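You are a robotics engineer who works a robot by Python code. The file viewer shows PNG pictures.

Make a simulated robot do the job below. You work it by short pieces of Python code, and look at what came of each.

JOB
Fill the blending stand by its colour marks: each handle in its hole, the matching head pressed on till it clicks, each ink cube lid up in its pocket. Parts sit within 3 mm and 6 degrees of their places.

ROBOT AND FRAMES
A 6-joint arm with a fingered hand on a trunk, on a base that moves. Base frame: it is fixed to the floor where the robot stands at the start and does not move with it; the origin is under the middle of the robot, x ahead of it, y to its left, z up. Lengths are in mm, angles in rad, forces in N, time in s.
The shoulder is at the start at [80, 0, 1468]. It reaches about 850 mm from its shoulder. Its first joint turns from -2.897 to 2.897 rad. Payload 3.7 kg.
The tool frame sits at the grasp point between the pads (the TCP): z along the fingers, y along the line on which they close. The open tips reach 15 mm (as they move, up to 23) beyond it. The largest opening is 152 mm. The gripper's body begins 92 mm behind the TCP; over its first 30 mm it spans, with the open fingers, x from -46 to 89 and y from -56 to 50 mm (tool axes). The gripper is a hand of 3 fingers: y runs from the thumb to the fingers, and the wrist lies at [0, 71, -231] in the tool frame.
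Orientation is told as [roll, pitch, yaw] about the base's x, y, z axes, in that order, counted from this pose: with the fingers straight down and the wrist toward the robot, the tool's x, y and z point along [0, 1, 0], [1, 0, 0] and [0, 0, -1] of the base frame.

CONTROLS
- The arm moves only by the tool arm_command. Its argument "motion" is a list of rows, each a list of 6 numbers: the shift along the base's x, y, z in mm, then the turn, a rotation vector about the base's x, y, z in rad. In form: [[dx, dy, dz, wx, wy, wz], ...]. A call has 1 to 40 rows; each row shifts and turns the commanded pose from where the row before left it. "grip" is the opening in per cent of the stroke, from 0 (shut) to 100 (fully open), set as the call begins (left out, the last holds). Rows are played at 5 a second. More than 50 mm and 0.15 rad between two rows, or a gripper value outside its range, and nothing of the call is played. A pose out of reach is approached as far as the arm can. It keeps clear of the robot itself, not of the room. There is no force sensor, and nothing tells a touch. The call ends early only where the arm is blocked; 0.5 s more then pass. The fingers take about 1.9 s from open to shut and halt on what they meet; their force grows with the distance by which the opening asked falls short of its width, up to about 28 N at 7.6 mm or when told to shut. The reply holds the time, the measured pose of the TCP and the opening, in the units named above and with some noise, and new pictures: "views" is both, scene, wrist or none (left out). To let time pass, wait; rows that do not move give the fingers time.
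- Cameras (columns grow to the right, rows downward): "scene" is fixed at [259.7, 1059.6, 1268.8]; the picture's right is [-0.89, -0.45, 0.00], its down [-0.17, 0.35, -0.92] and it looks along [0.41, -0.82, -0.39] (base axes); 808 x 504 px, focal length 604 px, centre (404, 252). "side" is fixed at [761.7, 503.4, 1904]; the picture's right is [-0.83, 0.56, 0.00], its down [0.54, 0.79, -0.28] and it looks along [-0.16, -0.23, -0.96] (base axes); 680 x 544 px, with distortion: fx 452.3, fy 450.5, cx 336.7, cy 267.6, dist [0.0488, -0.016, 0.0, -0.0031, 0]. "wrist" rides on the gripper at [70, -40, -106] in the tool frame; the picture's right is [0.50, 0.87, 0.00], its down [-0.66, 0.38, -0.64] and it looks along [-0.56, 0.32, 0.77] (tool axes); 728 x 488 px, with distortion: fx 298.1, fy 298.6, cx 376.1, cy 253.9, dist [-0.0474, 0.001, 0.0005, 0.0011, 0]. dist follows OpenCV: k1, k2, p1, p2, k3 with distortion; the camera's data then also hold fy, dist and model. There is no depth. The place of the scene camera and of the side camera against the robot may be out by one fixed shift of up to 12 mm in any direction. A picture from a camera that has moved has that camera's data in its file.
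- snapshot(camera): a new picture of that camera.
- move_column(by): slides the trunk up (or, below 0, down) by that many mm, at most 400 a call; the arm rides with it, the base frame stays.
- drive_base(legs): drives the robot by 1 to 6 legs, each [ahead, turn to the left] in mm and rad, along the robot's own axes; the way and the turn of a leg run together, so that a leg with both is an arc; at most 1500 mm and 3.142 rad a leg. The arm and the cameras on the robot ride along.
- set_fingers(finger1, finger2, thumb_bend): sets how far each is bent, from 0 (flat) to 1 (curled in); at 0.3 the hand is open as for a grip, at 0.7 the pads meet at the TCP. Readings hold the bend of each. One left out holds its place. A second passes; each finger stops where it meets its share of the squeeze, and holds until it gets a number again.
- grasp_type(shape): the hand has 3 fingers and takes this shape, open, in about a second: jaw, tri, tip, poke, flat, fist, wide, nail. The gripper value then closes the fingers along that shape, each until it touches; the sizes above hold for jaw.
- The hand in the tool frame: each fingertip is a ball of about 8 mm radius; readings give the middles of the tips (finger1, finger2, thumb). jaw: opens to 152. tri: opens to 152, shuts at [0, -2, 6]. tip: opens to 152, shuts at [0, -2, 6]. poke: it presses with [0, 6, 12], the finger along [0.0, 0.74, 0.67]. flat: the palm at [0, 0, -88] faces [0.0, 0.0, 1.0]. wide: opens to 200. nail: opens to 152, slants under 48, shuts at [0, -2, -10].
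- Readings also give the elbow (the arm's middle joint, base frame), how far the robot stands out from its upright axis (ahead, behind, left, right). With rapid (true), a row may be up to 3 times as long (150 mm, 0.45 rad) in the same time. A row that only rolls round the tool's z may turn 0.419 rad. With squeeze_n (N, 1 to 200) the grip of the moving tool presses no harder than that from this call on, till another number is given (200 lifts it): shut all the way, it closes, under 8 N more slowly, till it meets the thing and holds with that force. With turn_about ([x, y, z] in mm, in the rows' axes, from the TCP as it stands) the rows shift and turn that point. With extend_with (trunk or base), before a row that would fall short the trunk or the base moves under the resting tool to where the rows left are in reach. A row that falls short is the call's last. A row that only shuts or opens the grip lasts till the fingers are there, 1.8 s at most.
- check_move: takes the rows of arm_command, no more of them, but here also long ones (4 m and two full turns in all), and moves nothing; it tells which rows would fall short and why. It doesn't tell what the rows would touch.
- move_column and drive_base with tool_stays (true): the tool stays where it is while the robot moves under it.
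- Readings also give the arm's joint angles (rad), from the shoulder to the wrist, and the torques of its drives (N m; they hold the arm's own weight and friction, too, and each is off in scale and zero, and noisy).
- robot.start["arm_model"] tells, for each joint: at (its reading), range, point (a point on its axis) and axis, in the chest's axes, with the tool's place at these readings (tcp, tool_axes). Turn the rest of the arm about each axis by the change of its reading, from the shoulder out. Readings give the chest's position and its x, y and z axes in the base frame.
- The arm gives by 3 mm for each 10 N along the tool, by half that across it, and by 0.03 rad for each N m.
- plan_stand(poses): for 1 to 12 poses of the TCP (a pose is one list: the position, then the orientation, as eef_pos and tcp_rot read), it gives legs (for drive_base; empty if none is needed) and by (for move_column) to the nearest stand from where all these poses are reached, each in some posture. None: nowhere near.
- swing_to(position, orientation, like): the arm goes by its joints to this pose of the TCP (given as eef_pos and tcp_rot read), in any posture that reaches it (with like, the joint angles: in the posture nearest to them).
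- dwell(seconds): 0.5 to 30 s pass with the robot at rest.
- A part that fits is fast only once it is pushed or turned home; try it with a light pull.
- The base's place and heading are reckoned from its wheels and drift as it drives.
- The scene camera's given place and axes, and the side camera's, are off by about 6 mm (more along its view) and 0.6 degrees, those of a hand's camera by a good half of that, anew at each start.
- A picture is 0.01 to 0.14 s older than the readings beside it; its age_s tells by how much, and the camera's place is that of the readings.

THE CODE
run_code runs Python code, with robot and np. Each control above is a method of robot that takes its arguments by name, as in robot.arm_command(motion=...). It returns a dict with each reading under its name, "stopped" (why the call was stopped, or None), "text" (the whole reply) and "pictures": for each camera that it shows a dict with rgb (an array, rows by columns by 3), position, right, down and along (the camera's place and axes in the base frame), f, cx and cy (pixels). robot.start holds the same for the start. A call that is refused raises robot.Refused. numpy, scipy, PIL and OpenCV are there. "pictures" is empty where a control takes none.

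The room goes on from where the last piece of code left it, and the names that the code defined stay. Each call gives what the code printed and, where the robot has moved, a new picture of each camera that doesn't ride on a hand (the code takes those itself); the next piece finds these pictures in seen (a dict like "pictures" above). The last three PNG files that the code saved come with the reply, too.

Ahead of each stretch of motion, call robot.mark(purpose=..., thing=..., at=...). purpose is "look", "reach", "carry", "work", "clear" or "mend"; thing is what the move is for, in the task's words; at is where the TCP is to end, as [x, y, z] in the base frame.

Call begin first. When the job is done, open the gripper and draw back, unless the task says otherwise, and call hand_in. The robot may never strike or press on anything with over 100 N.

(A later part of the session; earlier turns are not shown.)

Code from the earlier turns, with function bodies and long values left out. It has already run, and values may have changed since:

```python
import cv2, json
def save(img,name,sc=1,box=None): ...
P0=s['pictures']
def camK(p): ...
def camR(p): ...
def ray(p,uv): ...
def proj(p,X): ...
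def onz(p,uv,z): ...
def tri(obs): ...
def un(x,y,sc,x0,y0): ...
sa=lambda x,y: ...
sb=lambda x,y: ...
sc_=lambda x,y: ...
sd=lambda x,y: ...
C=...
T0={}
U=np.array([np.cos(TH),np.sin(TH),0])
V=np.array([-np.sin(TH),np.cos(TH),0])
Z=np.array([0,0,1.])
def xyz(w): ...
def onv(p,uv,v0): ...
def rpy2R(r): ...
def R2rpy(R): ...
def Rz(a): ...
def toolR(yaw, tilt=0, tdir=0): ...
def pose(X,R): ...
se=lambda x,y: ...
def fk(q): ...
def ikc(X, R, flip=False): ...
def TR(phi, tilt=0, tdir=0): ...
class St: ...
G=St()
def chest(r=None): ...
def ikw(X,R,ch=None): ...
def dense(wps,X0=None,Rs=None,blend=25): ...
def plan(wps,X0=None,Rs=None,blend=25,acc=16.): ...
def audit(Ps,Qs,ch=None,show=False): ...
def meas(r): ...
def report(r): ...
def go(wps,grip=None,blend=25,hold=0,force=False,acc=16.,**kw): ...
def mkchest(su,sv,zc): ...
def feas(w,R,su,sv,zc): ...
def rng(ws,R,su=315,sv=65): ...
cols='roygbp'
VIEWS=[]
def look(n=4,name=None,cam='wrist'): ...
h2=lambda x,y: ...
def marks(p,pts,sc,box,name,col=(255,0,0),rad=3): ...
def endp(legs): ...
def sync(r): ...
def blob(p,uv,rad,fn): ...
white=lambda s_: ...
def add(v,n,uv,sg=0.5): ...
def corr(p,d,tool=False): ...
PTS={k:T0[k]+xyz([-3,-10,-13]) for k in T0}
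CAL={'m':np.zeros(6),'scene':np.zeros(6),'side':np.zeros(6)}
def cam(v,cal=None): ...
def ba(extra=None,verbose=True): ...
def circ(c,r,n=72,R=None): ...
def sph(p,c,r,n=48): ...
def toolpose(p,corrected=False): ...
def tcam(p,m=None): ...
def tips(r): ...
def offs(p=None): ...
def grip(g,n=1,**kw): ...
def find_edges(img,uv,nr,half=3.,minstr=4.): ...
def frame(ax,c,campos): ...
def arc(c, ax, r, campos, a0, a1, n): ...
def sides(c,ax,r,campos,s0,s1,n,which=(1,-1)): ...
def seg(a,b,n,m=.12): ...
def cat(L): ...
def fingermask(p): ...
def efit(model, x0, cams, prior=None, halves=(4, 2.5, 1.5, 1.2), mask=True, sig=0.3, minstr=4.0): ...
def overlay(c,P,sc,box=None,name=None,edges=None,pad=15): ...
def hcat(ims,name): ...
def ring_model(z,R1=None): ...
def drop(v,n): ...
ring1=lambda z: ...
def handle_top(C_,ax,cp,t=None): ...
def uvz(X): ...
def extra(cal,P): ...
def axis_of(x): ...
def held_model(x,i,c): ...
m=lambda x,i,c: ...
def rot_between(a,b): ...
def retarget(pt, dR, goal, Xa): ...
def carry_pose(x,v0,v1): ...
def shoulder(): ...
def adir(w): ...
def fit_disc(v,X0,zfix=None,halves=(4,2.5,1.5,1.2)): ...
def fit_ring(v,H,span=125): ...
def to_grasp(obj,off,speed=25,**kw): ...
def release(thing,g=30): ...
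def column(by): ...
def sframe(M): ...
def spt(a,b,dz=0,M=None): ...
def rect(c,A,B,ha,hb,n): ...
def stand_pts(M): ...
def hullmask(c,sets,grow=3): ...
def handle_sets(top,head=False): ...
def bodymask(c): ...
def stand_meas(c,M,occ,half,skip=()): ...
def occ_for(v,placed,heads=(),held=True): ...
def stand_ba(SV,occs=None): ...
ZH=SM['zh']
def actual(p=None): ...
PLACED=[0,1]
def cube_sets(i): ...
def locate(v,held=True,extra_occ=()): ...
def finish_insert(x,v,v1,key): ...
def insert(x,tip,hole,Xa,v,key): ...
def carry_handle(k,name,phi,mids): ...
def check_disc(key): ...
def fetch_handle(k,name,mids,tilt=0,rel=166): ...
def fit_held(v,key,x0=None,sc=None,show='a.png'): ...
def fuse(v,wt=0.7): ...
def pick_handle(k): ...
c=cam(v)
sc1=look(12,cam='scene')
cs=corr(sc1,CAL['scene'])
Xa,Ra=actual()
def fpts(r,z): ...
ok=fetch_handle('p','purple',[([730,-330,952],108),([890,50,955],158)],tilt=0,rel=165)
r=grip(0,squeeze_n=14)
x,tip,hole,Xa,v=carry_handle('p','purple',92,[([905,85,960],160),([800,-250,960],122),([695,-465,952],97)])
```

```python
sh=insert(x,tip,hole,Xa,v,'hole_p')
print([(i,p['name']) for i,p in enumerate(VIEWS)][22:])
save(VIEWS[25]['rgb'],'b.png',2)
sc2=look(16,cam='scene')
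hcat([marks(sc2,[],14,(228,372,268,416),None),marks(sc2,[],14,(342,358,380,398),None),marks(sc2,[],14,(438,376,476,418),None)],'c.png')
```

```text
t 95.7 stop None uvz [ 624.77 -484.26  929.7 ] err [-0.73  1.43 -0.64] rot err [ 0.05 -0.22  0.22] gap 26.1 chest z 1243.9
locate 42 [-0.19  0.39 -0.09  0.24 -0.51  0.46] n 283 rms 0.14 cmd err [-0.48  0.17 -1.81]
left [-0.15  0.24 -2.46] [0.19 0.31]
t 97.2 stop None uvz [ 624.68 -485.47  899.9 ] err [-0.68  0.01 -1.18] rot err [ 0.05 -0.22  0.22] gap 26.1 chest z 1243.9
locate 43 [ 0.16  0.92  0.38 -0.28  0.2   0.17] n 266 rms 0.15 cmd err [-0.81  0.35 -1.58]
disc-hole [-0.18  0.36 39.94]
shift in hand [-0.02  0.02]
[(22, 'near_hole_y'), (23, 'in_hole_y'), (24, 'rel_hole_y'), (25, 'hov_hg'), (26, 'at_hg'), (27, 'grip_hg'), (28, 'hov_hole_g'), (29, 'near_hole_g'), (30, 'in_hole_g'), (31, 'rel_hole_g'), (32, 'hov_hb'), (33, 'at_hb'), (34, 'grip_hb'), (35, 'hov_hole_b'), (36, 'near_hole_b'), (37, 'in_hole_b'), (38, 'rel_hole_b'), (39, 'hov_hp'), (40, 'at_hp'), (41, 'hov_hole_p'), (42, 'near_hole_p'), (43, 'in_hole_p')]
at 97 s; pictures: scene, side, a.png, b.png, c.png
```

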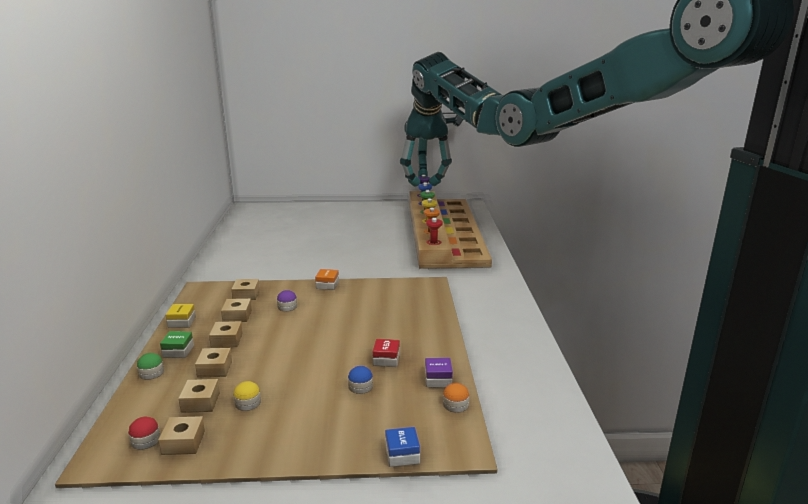

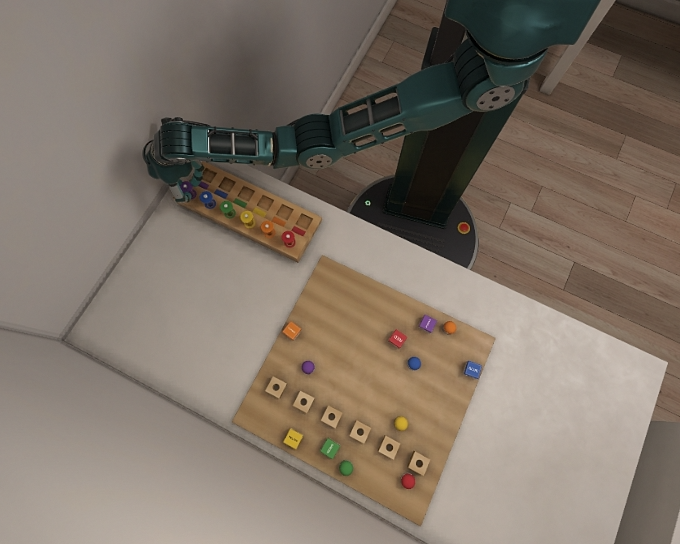

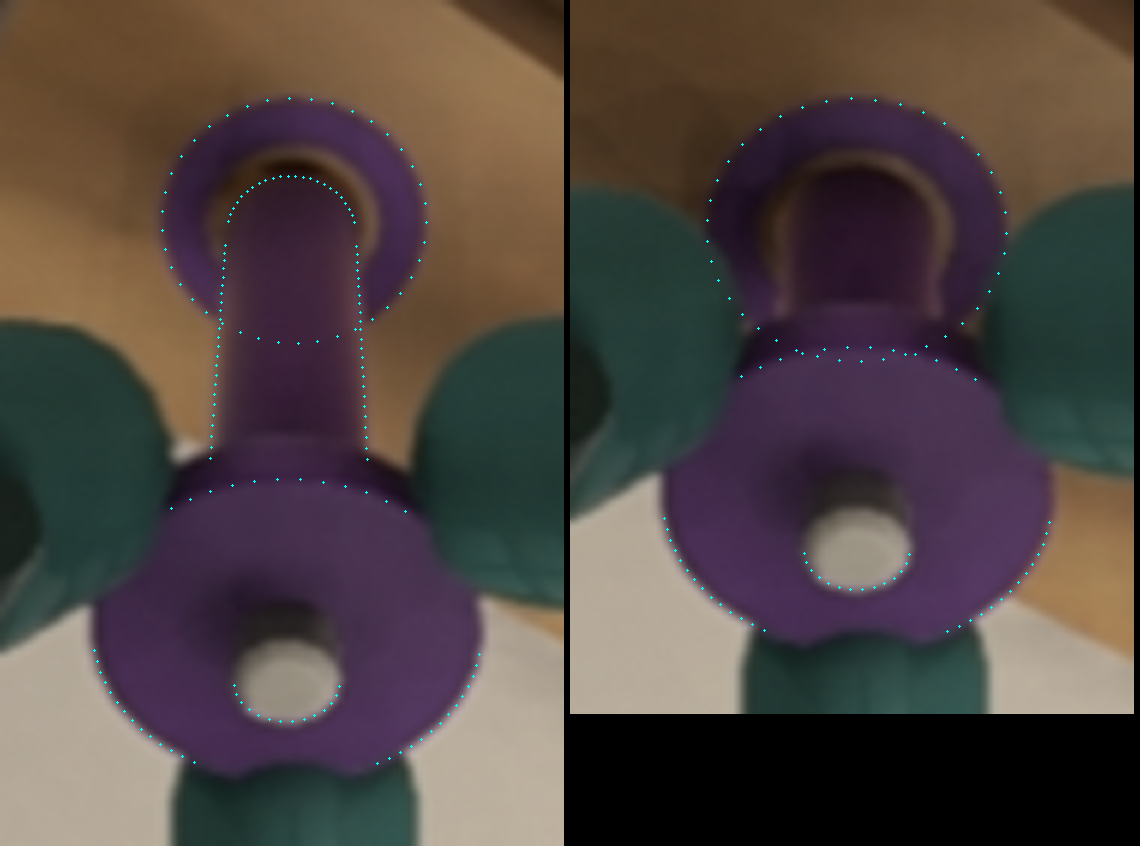

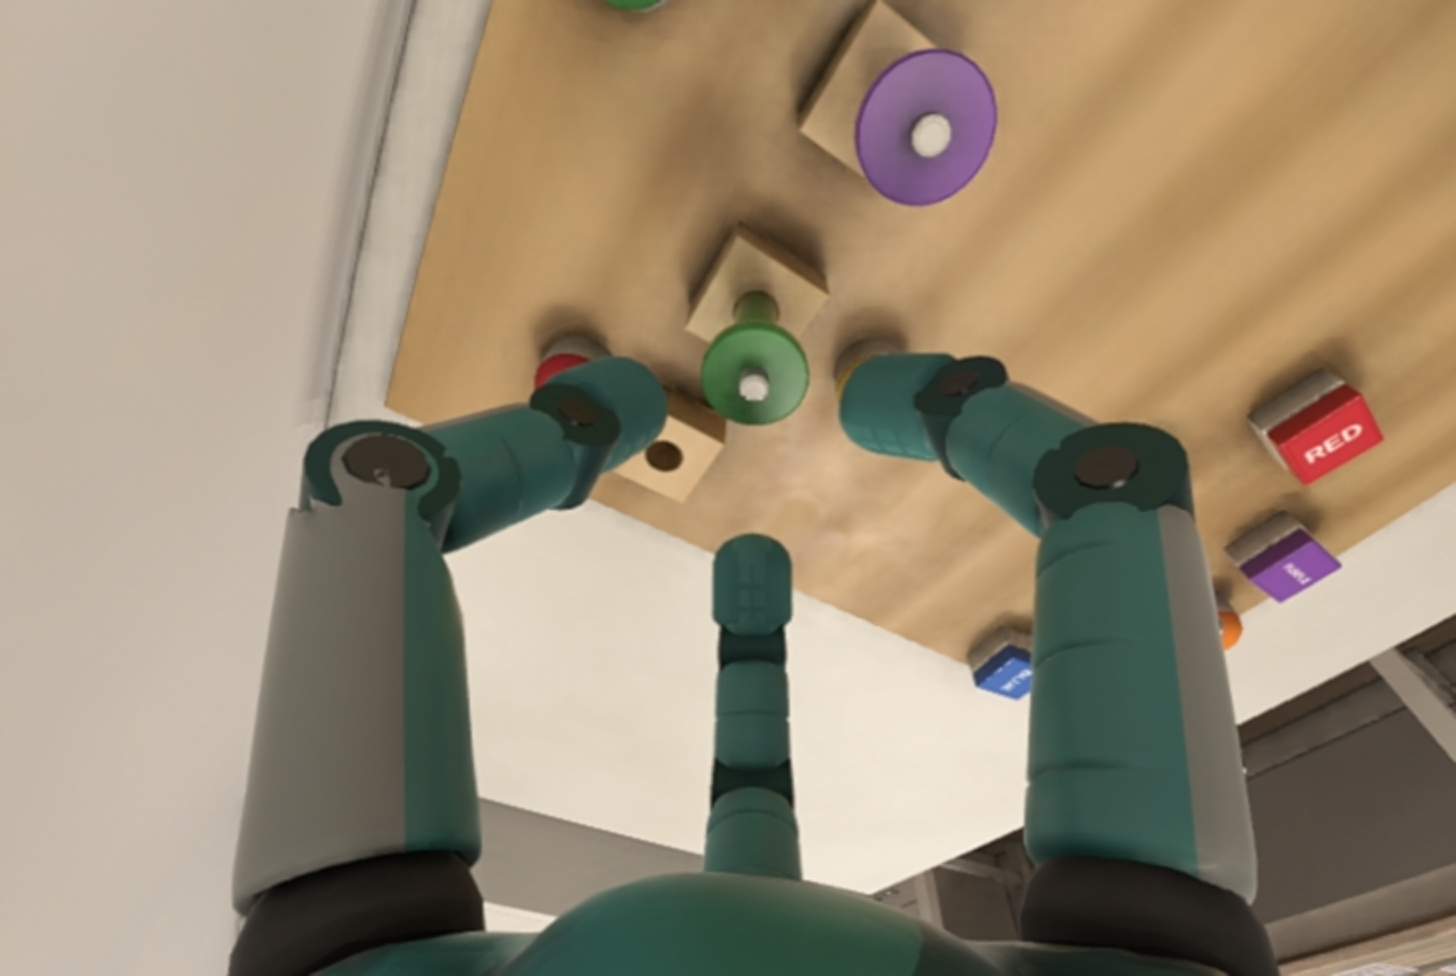

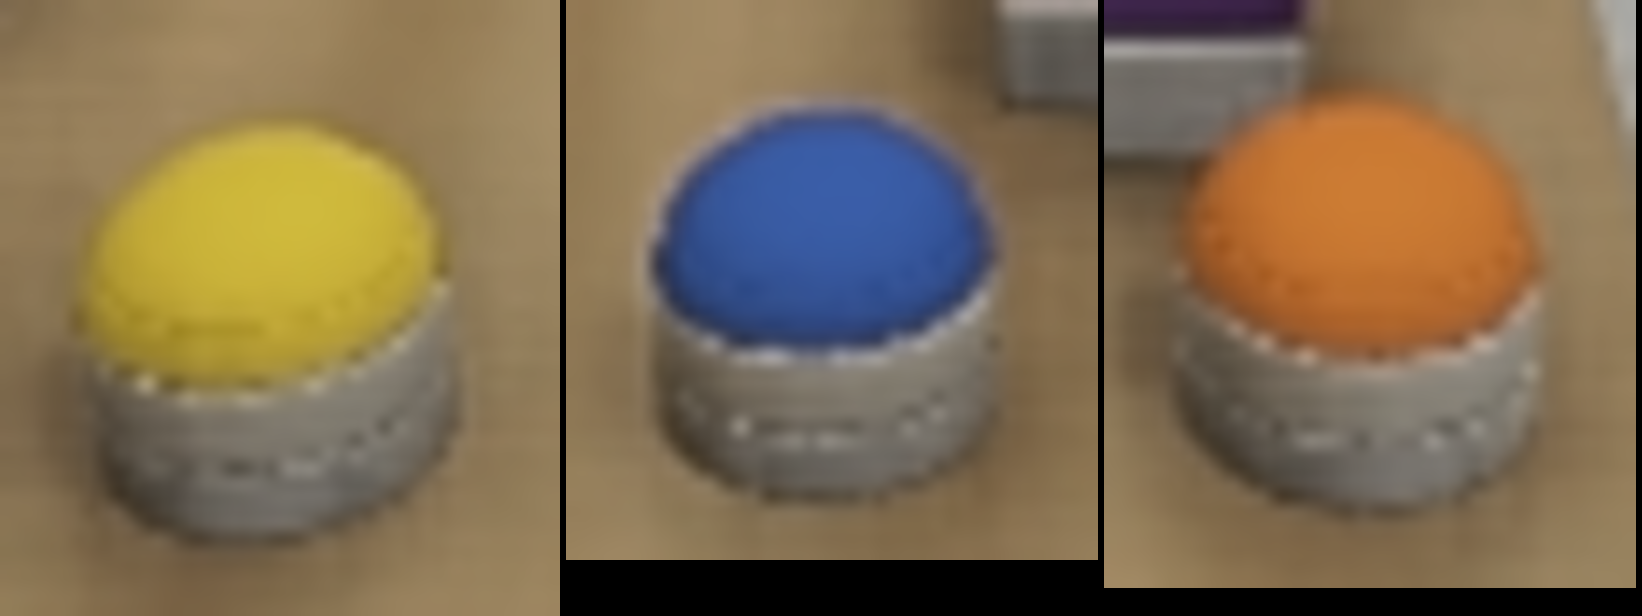

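```python
HM=dict(rb=15.,hb=15.,rd=14.6,hc=15.,hd=12.)
def dome(c,ax,rd,hd,cp,a0=-80,a1=80,n=30):
    ax,e1,e2,D=frame(ax,c,cp);B=np.stack([e1*rd,e2*rd,ax*hd],1);q=np.linalg.solve(B,cp-c);Dq=np.linalg.norm(q);qh=q/Dq
    up=np.array([0,0,1.])-qh*qh[2];up/=np.linalg.norm(up);sd_=np.cross(qh,up);a=np.radians(np.linspace(a0,a1,n))[:,None];rr=np.sqrt(1-1/Dq**2)
    P=qh/Dq+rr*(np.cos(a)*up+np.sin(a)*sd_);Tn=-np.sin(a)*up+np.cos(a)*sd_;Tn=Tn@B.T
    return c+P@B.T,Tn/np.linalg.norm(Tn,axis=1)[:,None]
def head_parts(b,ax,cp,M=None):
    M=M or HM
    return [arc(b,ax,M['rb'],cp,-65,65,22),arc(b+M['hb']*ax,ax,M['rd'],cp,-65,65,22),dome(b+M['hc']*ax,ax,M['rd'],M['hd'],cp)]
ZB=824.4
for v in (2,3,4,11,12,18,19,25,26,32,33,39,40): 
    if v>=25: fuse(v)
HP={k:(T0['head_'+k]+xyz([-5,-10,0]))*[1,1,0]+ZB*Z for k in cols}
cd=corr(P0['side'],CAL['side'])
for k in cols:
    HP[k]=onz(cd,C['head_'+k][1],ZB+17)-17*Z
def vis(v,X):
    c=cam(v);d=(X-c['position'])@c['along']
    if d<50: return False
    uv=proj(c,[X,X+25*Z]);m=cv2.dilate(bodymask(c).astype(np.uint8),np.ones((15,15),np.uint8))
    return all(30<a<700 and 30<b<450 and not m[int(b),int(a)] for a,b in uv) and np.linalg.norm(X-c['position'])<330
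HV={k:[v for v in (2,3,4,11,12,18,19,25,26,32,33,39,40) if vis(v,HP[k])] for k in cols};print(HV)
cs=corr(sc2,CAL['scene']);ims=[]
for k,vs in [('y',[39,11]),('b',[11,12]),('g',HV['g'][:2])]:
    cams=[cam(v) for v in vs]+[cs]
    def m(x,i,c):
        M=dict(zip(['rb','hb','rd','hc','hd'],x[3:8]));o=x[8+3*i:11+3*i];return cat(head_parts(x[:3]+o,Z,c['position'],M))
    x=efit(m,list(HP[k])+[HM[a] for a in ['rb','hb','rd','hc','hd']]+[0]*(3*len(cams)),cams,halves=(5,3,2,1.5,1.2),prior=lambda x:np.concatenate([x[8:]/.7,[(x[2]-ZB)/.5,(x[6]-15)/2]]),minstr=2)
    print(k,uvz(x),x[3:8],x[8:],efit.rms);ims+=[overlay(c,m(x,i,c)[0],5 if i<len(vs) else 9,pad=5) for i,c in enumerate(cams)]
hcat(ims[:5],'a.png');hcat(ims[5:],'b.png')
```

```text
{'r': [11, 12], 'o': [], 'y': [11, 12, 39, 40], 'g': [2, 32, 39, 40], 'b': [11, 12], 'p': [32, 33]}
y [892.32 211.21 824.52] [15.22 16.13 14.48 14.41 13.23] [ 0.46  0.59  0.21 -0.38 -1.02  0.37 -0.05  0.08 -0.33] 0.17047103843316846
b [759.4  184.95 824.72] [15.05 15.04 14.67 14.4  12.09] [-0.25 -0.18  0.18 -0.05 -0.03  1.47  0.31  0.22 -0.15] 0.1326977847053111
g [1026.65  142.8   824.32] [14.81 16.24 14.91 14.98 12.82] [-0.35 -0.74  0.14  0.16  0.33 -0.3   0.16  0.2  -0.02] 0.19098360275546758
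at 97 s; pictures: a.png, b.png
```

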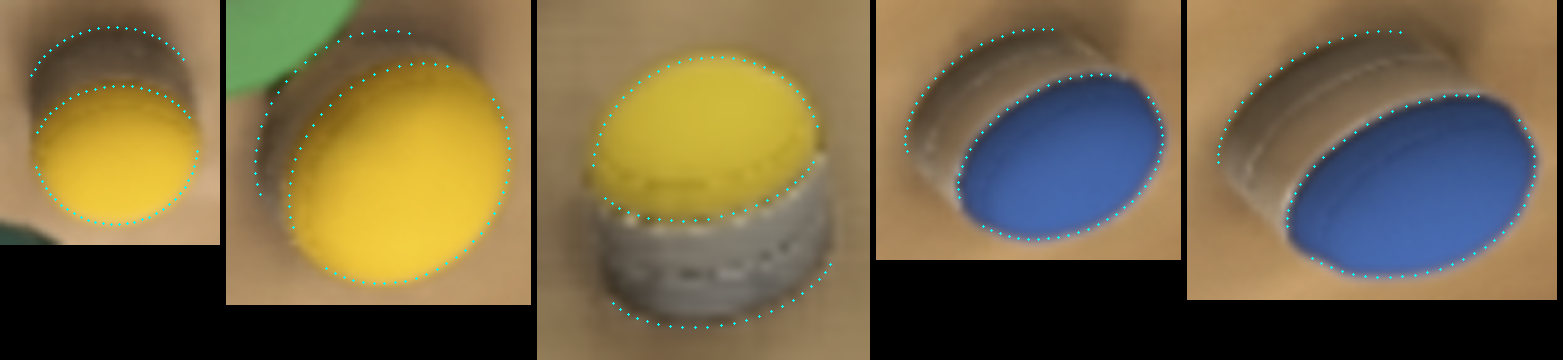

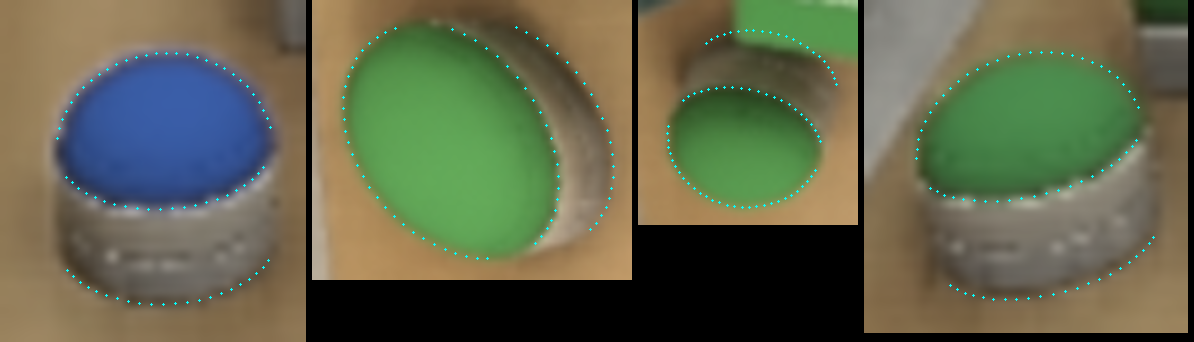

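```python
HM.update(rb=15.,hb=15.6,rd=14.7,hc=14.8,hd=12.5)
def fit_head_board(cams,X0,halves=(5,3,2,1.5,1.2),zs=.5):
    m=lambda x,i,c:cat(head_parts(x[:3],Z,c['position']))
    x=efit(m,X0,cams,halves=halves,prior=lambda x:np.array([(x[2]-ZB)/zs]),minstr=2);fit_head_board.P=m(x,0,cams[0])[0];return x
for k in cols:
    cams=[cam(v) for v in HV[k]] or [cam(11),cs]
    if k=='p': cams=[cam(32),cam(33)]
    HP[k]=fit_head_board(cams+[cs],HP[k],zs=.1);print(k,uvz(HP[k]),efit.rms)
release('purple handle');PLACED.append(5);check_disc('hole_p')
w=uvz(HP['o']);g=uvz(G.X)
robot.mark(purpose='reach',thing='orange head',at=(HP['o']+[0,0,18]).tolist())
r=column(66)
g=uvz(G.X)
wps=[(xyz([700,-300,960]),TR(108)),(xyz([715,-20,950]),TR(145)),(xyz([w[0]+5,w[1]-15,905]),TR(170)),(xyz([w[0],w[1],885]),TR(172))]
rows,Ps,Qs=plan(wps,blend=40);print(len(rows),audit(Ps,Qs))
r=go(wps,blend=40,hold=1)
p=look(4,'hov_head_o');v=len(VIEWS)-1;fuse(v);b=fit_head_board([cam(v)],HP['o'],zs=.1);print(uvz(b),efit.rms,uvz(HP['o']))
overlay(cam(v),fit_head_board.P,5,name='a.png',box=(270,60,500,300))
```

```text
r [989.97 270.65 824.36] 0.476899924344301
o [646.57 226.55 823.94] 0.25293568120681825
y [892.4  211.36 824.5 ] 0.44355418148567516
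g [1026.83  142.47  824.52] 0.49378634621902223
b [759.08 185.01 824.77] 0.7887171747867038
p [875.11 -28.76 824.87] 0.36401799957745085
t 98.5 stop None uvz [ 624.59 -485.42  900.1 ] err [-0.77  0.06 -0.98] rot err [ 0.05 -0.22  0.22] gap 45.2 chest z 1243.9
[[28.0, 15.3, 6.3], [-26.6, 16.1, 5.8], [0.4, -30.7, 5.8]] [0.58, 0.58, 0.58]
locate 44 [ 0.14  0.93  0.38 -0.06  0.28  0.25] n 268 rms 0.16 cmd err [-0.88  0.39 -1.37]
standing [ 0.58  0.88 39.22] 0.21555116708778524
t 99.9 stop None uvz [ 625.15 -484.81  965.3 ] err [-0.21  0.66 -1.78] rot err [ 0.05 -0.22  0.22] gap 45.5 chest z 1306.5
20 ([], 159, array([-0.42,  0.19,  0.  ,  2.06, -0.45, -1.68, -2.59]))
t 104.4 stop None uvz [646.67 228.07 883.2 ] err [ 0.09  1.52 -1.8 ] rot err [ 0.19 -0.17  0.16] gap 45.5 chest z 1306.5
[647.95 226.45 826.68] 0.22383166745179728 [646.57 226.55 823.94]
at 104 s; pictures: scene, side, a.png
```

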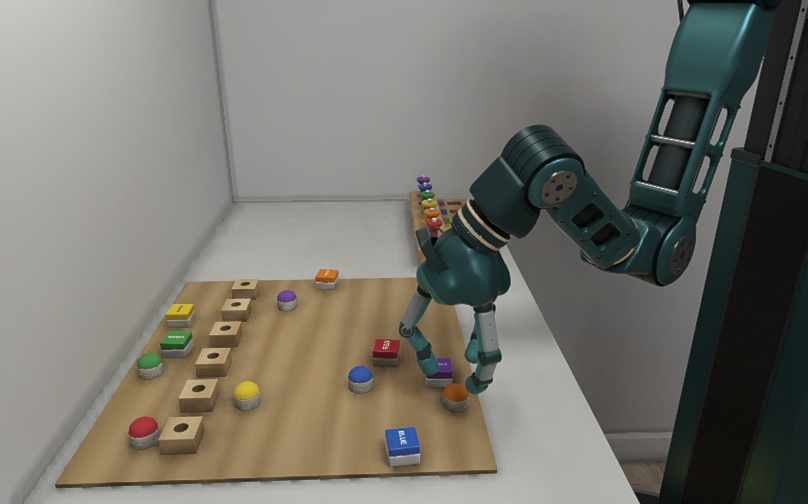

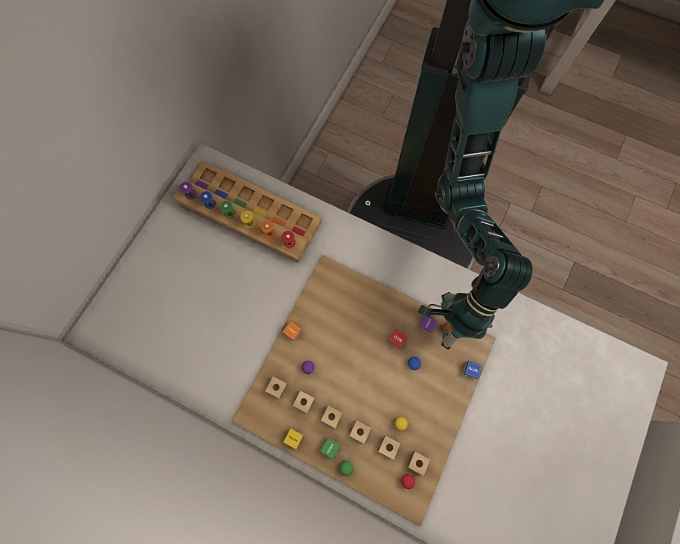

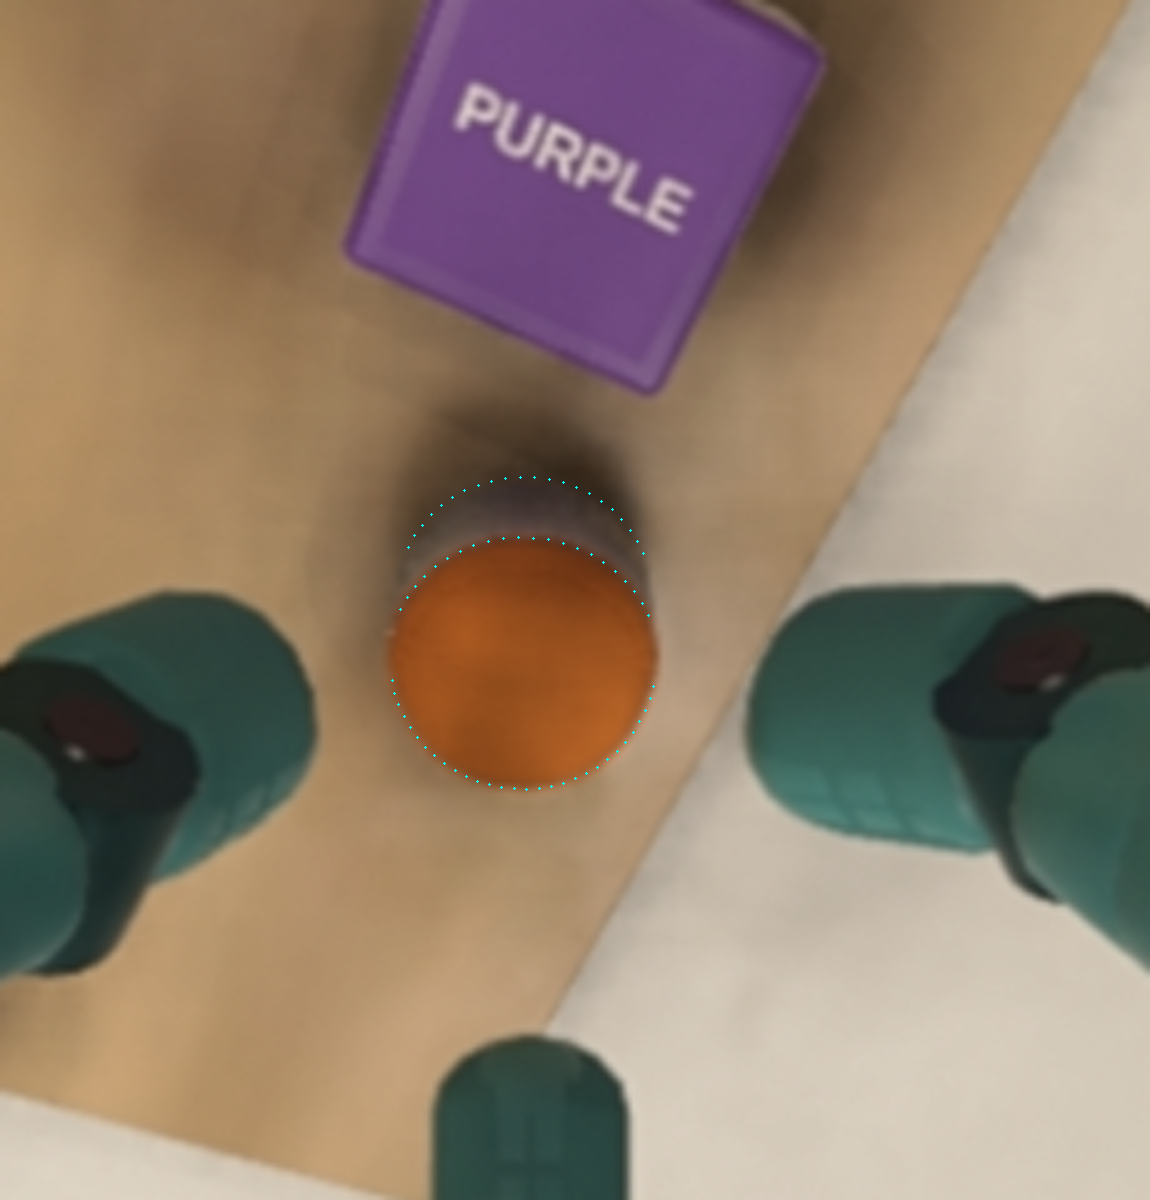

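```python
HM.update(rd=14.95)
def fit_head_board(cams,X0,halves=(5,3,2,1.5,1.2)):
    m=lambda x,i,c:cat(head_parts(np.array([x[0],x[1],ZB]),Z,c['position']))
    x=efit(m,X0[:2],cams,halves=halves,minstr=2);fit_head_board.P=m(x,0,cams[0])[0];return np.array([x[0],x[1],ZB])
b=fit_head_board([cam(v)],HP['o']);print(uvz(b),efit.rms)
v0=v
r=to_grasp(b,np.array([-.3,.4,17.3]))
p=look(6,'at_head_o');v=len(VIEWS)-1;fuse(v)
cams=[cam(v0),cam(v)]
def m(x,i,c):
    M=dict(zip(['rb','hb','rd','hc','hd'],x[2:7]));return cat(head_parts(np.array([x[0],x[1],ZB])+i*x[7:10],Z,c['position'],M))
x=efit(m,list(b[:2])+[HM[a] for a in ['rb','hb','rd','hc','hd']]+[0]*3,cams,halves=(4,2,1.5,1.2),prior=lambda x:np.concatenate([x[7:]/.5,[(x[5]-15)/2]]),minstr=2)
print(uvz([x[0],x[1],0]),x[2:],efit.rms);Xa,Ra=actual();print('in tool',Ra.T@(np.array([x[0],x[1],ZB])+x[7:10]-Xa))
hcat([overlay(c,m(x,i,c)[0],8,pad=15) for i,c in enumerate(cams)],'a.png')
sc1=look(12,cam='scene');save(sc1['rgb'],'b.png',10,(405,345,510,425))
```

```text
[647.53 227.61 824.4 ] 0.2309451383975347
t 105.6 stop None uvz [647.48 228.31 843.7 ] err [-0.25  1.8   0.35] rot err [0.   0.   0.05] gap 45.5 chest z 1306.5
[647.62 227.36   0.  ] [14.62 15.76 14.83 15.44 12.53 -0.99  0.23  0.2 ] 0.16788171475517608
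in tool [-0.45  0.58 17.2 ]
at 106 s; pictures: scene, side, a.png, b.png
```

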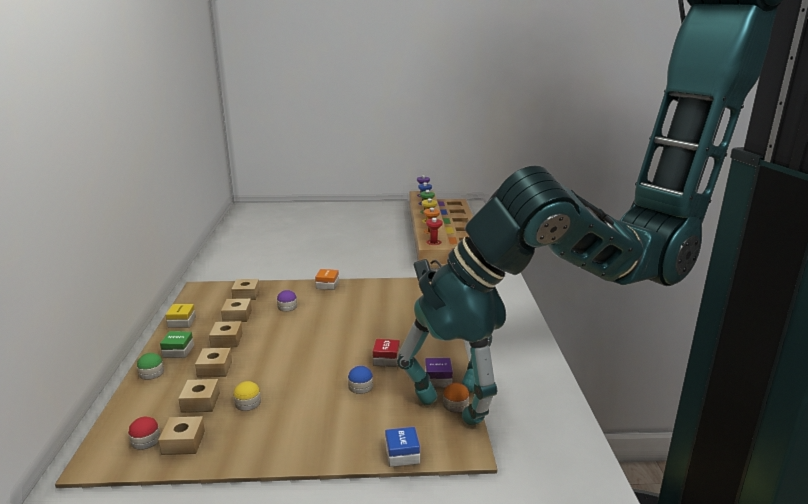

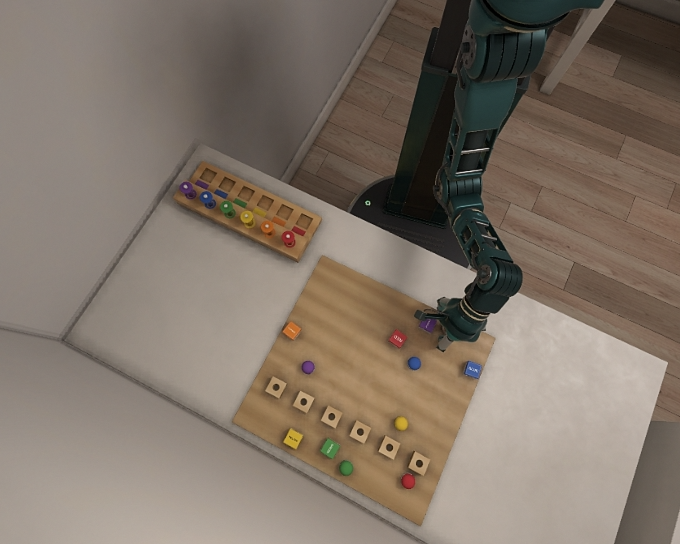

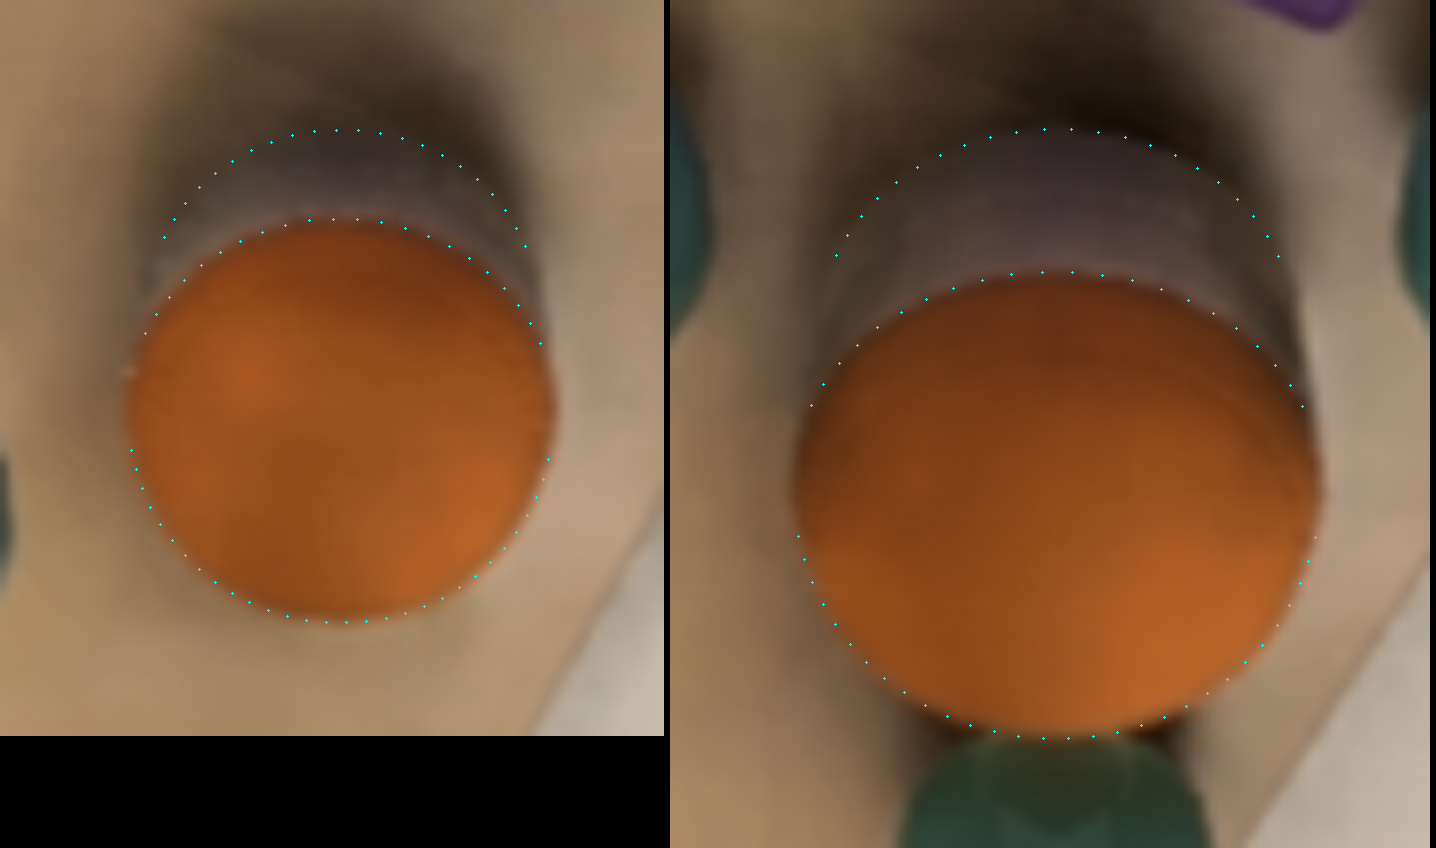

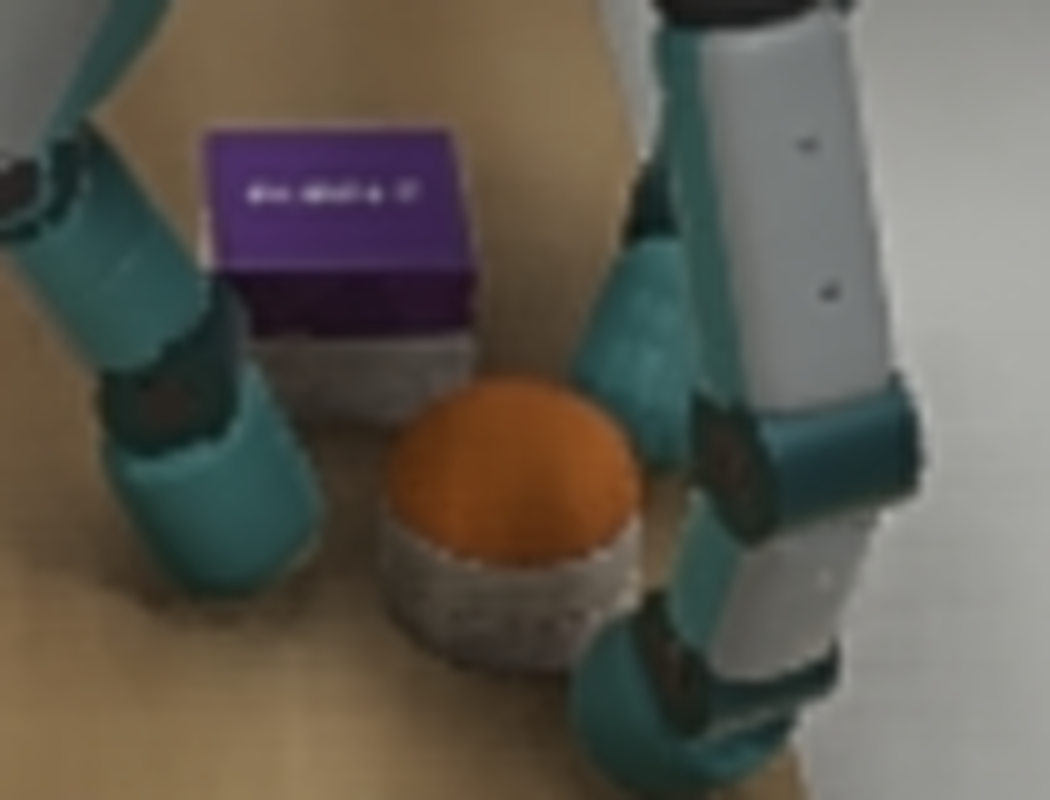

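```python
HM.update(rb=14.8,hb=15.8,rd=14.83,hc=15.4,hd=12.5)
r=grip(0,squeeze_n=22)
p=look(4,'grip_head_o');im0=marks(p,[],6,(310,140,445,290),None)
assert 22<r['finger_gap']<32
h=uvz(PTS['hole_o']);g=uvz(G.X)
robot.mark(purpose='carry',thing='orange head',at=xyz([h[0],h[1],915]).tolist())
wps=[(xyz([g[0],g[1],g[2]+40]),None,30),(xyz([690,90,925]),TR(158)),(xyz([705,-200,950]),TR(118)),(xyz([h[0]+20,h[1]+4,938]),TR(105))]
r=go(wps,blend=30,hold=1);print(r['fingertips'])
p=look(6,'hov_top_o');v=len(VIEWS)-1;locate(v)
sc1=look(12,cam='scene')
hcat([im0,marks(p,[],6,(310,110,445,290),None)],'a.png');save(sc1['rgb'],'b.png',12,(395,170,465,255))
```

```text
t 107.0 stop None uvz [647.43 228.22 843.9 ] err [-0.3   1.71  0.55] rot err [ 0.02 -0.05  0.05] gap 26.2 chest z 1306.5
[[19.4, 10.6, 4.5], [-15.8, 10.0, 7.0], [0.4, -18.9, 4.3]] [0.63, 0.65, 0.63]
t 110.7 stop None uvz [ 650.31 -255.29  936.5 ] err [-0.7   0.62 -1.5 ] rot err [ 0.04 -0.04 -0.12] gap 26.6 chest z 1306.5
[[19.4, 10.6, 4.5], [-16.1, 8.7, 4.4], [0.4, -18.9, 4.3]]
locate 48 [ 0.17 -0.88 -0.71  0.07 -2.23  0.66] n 170 rms 0.09 cmd err [-0.92  0.08 -1.91]
at 111 s; pictures: scene, side, a.png, b.png
```

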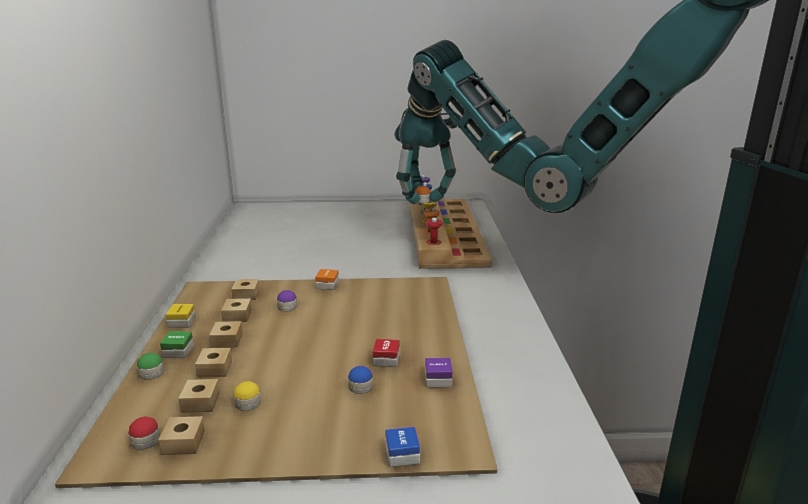

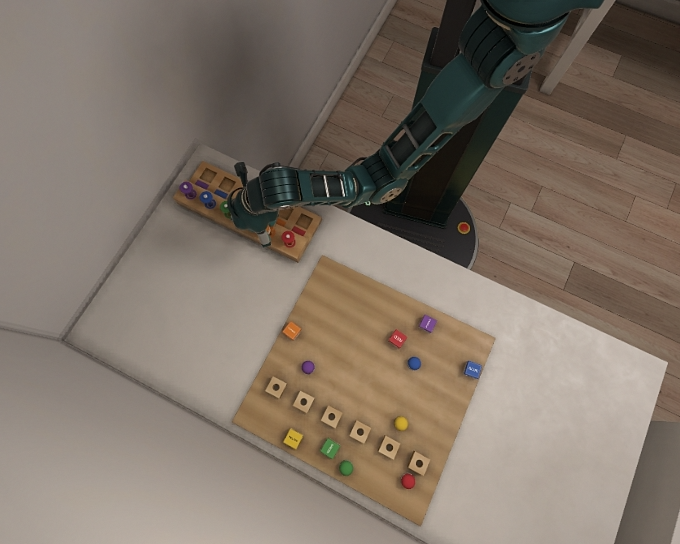

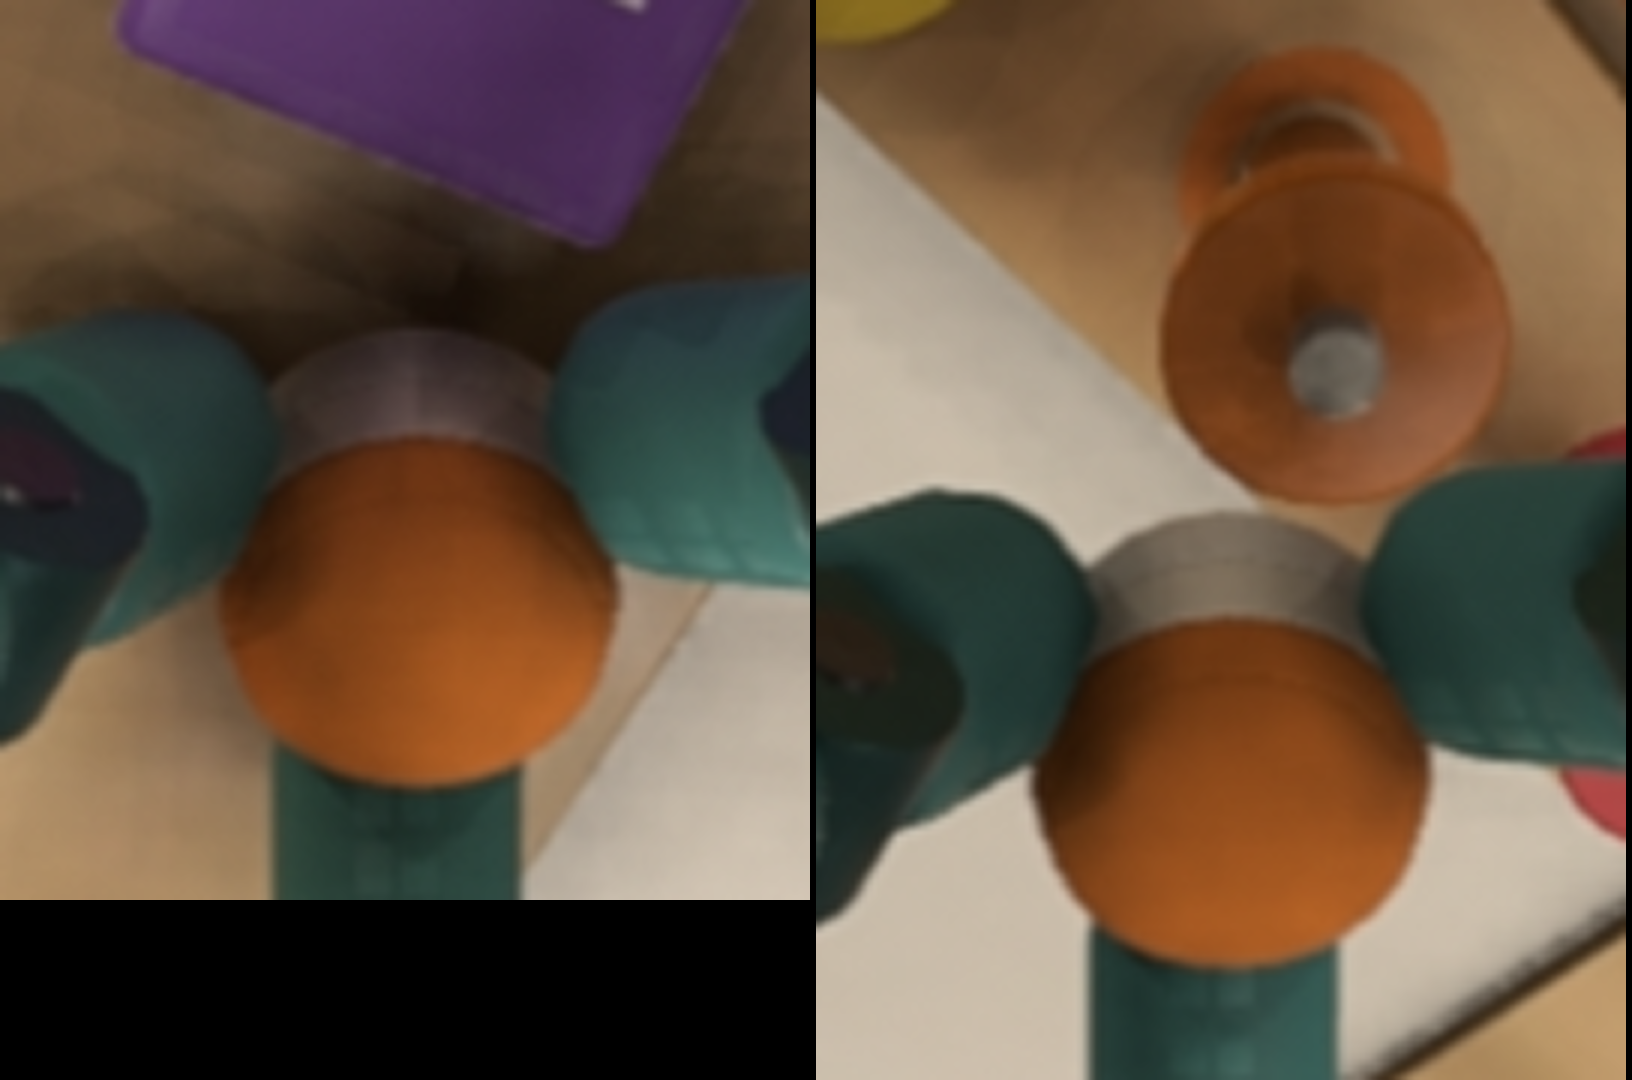

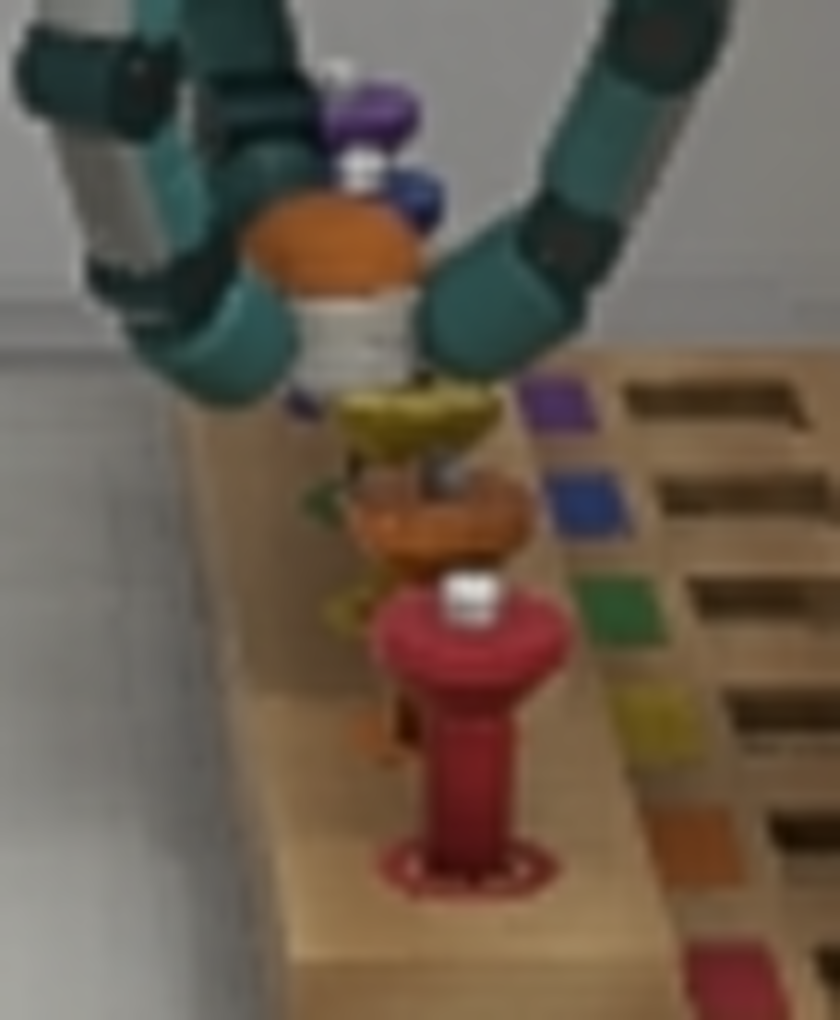

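```python
def hhead_model(x,i,c):
    b=x[:3];ax=axis_of(x);cp=c['position']
    return cat([arc(b,ax,HM['rb'],cp,-45,45,20),arc(b+HM['hb']*ax,ax,HM['rd'],cp,-50,50,20),dome(b+HM['hc']*ax,ax,HM['rd'],HM['hd'],cp,-88,88,40)])
def fit_held_head(v,off0,ax_tool=None,ts=3.):
    cw=cam(v);Xa,Ra=actual(VIEWS[v]);ax0=Ra@(np.array([0,0,-1.]) if ax_tool is None else ax_tool);t0=np.array([100*(ax0@U)/ax0[2],100*(ax0@V)/ax0[2]])
    x0=list(Xa+Ra@off0)+list(t0);b0=Xa+Ra@off0
    pr=lambda x:np.array([((x[:3]-b0)@Z)/.4,*((x[3:5]-t0)/ts)])
    x=efit(hhead_model,x0,[cw],halves=(7,4,2.5,1.5,1.2),prior=pr,minstr=3)
    print('head',uvz(x),'tilt%',x[3:5],'rms',round(efit.rms,2),'n',efit.n,'sd',efit.sd,'tool',Ra.T@(x[:3]-Xa));return np.array([*x,0,0])
ZD=ZH+39.5
def fit_top(v,key):
    c=cam(v);H=PTS[key]
    def m(x,i,c):
        C_=np.array([x[0],x[1],ZD]);return cat([arc(C_,Z,14.95,c['position'],85,275,56),arc(C_+5*Z,Z,3.95,c['position'],80,280,20),arc(C_-4.5*Z,Z,14.95,c['position'],-80,-45,8),arc(C_-4.5*Z,Z,14.95,c['position'],45,80,8)])
    x=efit(m,H[:2],[c],halves=(5,3,2,1.3));fit_top.P=m(x,0,c)[0];d=np.array([x[0],x[1],ZD]);print('disc-hole',uvz(d-H),'rms',round(efit.rms,2),efit.n);return d
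xh=fit_held_head(v,np.array([0,1.,17.2]));d=fit_top(v,'hole_o');print('head-disc',uvz(xh[:3]-d))
cs=corr(sc1,CAL['scene']);ax=axis_of(xh)
hcat([overlay(cam(v),np.vstack([hhead_model(xh,0,cam(v))[0],fit_top.P]),7),overlay(cs,np.vstack(head_parts(xh[:3],ax,cs['position'])[i][0] for i in range(3)) if False else np.vstack([cat(head_parts(xh[:3],ax,cs['position']))[0],circ(d,15,30)]),16,pad=8)],'a.png')
```

```text
head [ 650.36 -253.61  919.64] tilt% [-2.65 -0.87] rms 0.14 n 57 sd [0.12 0.12 0.17 0.65 0.64] tool [-0.84  2.07 16.45]
disc-hole [ 0.04  0.   39.5 ] rms 0.38 84
head-disc [19.31  6.3  22.41]
at 111 s; pictures: a.png
```

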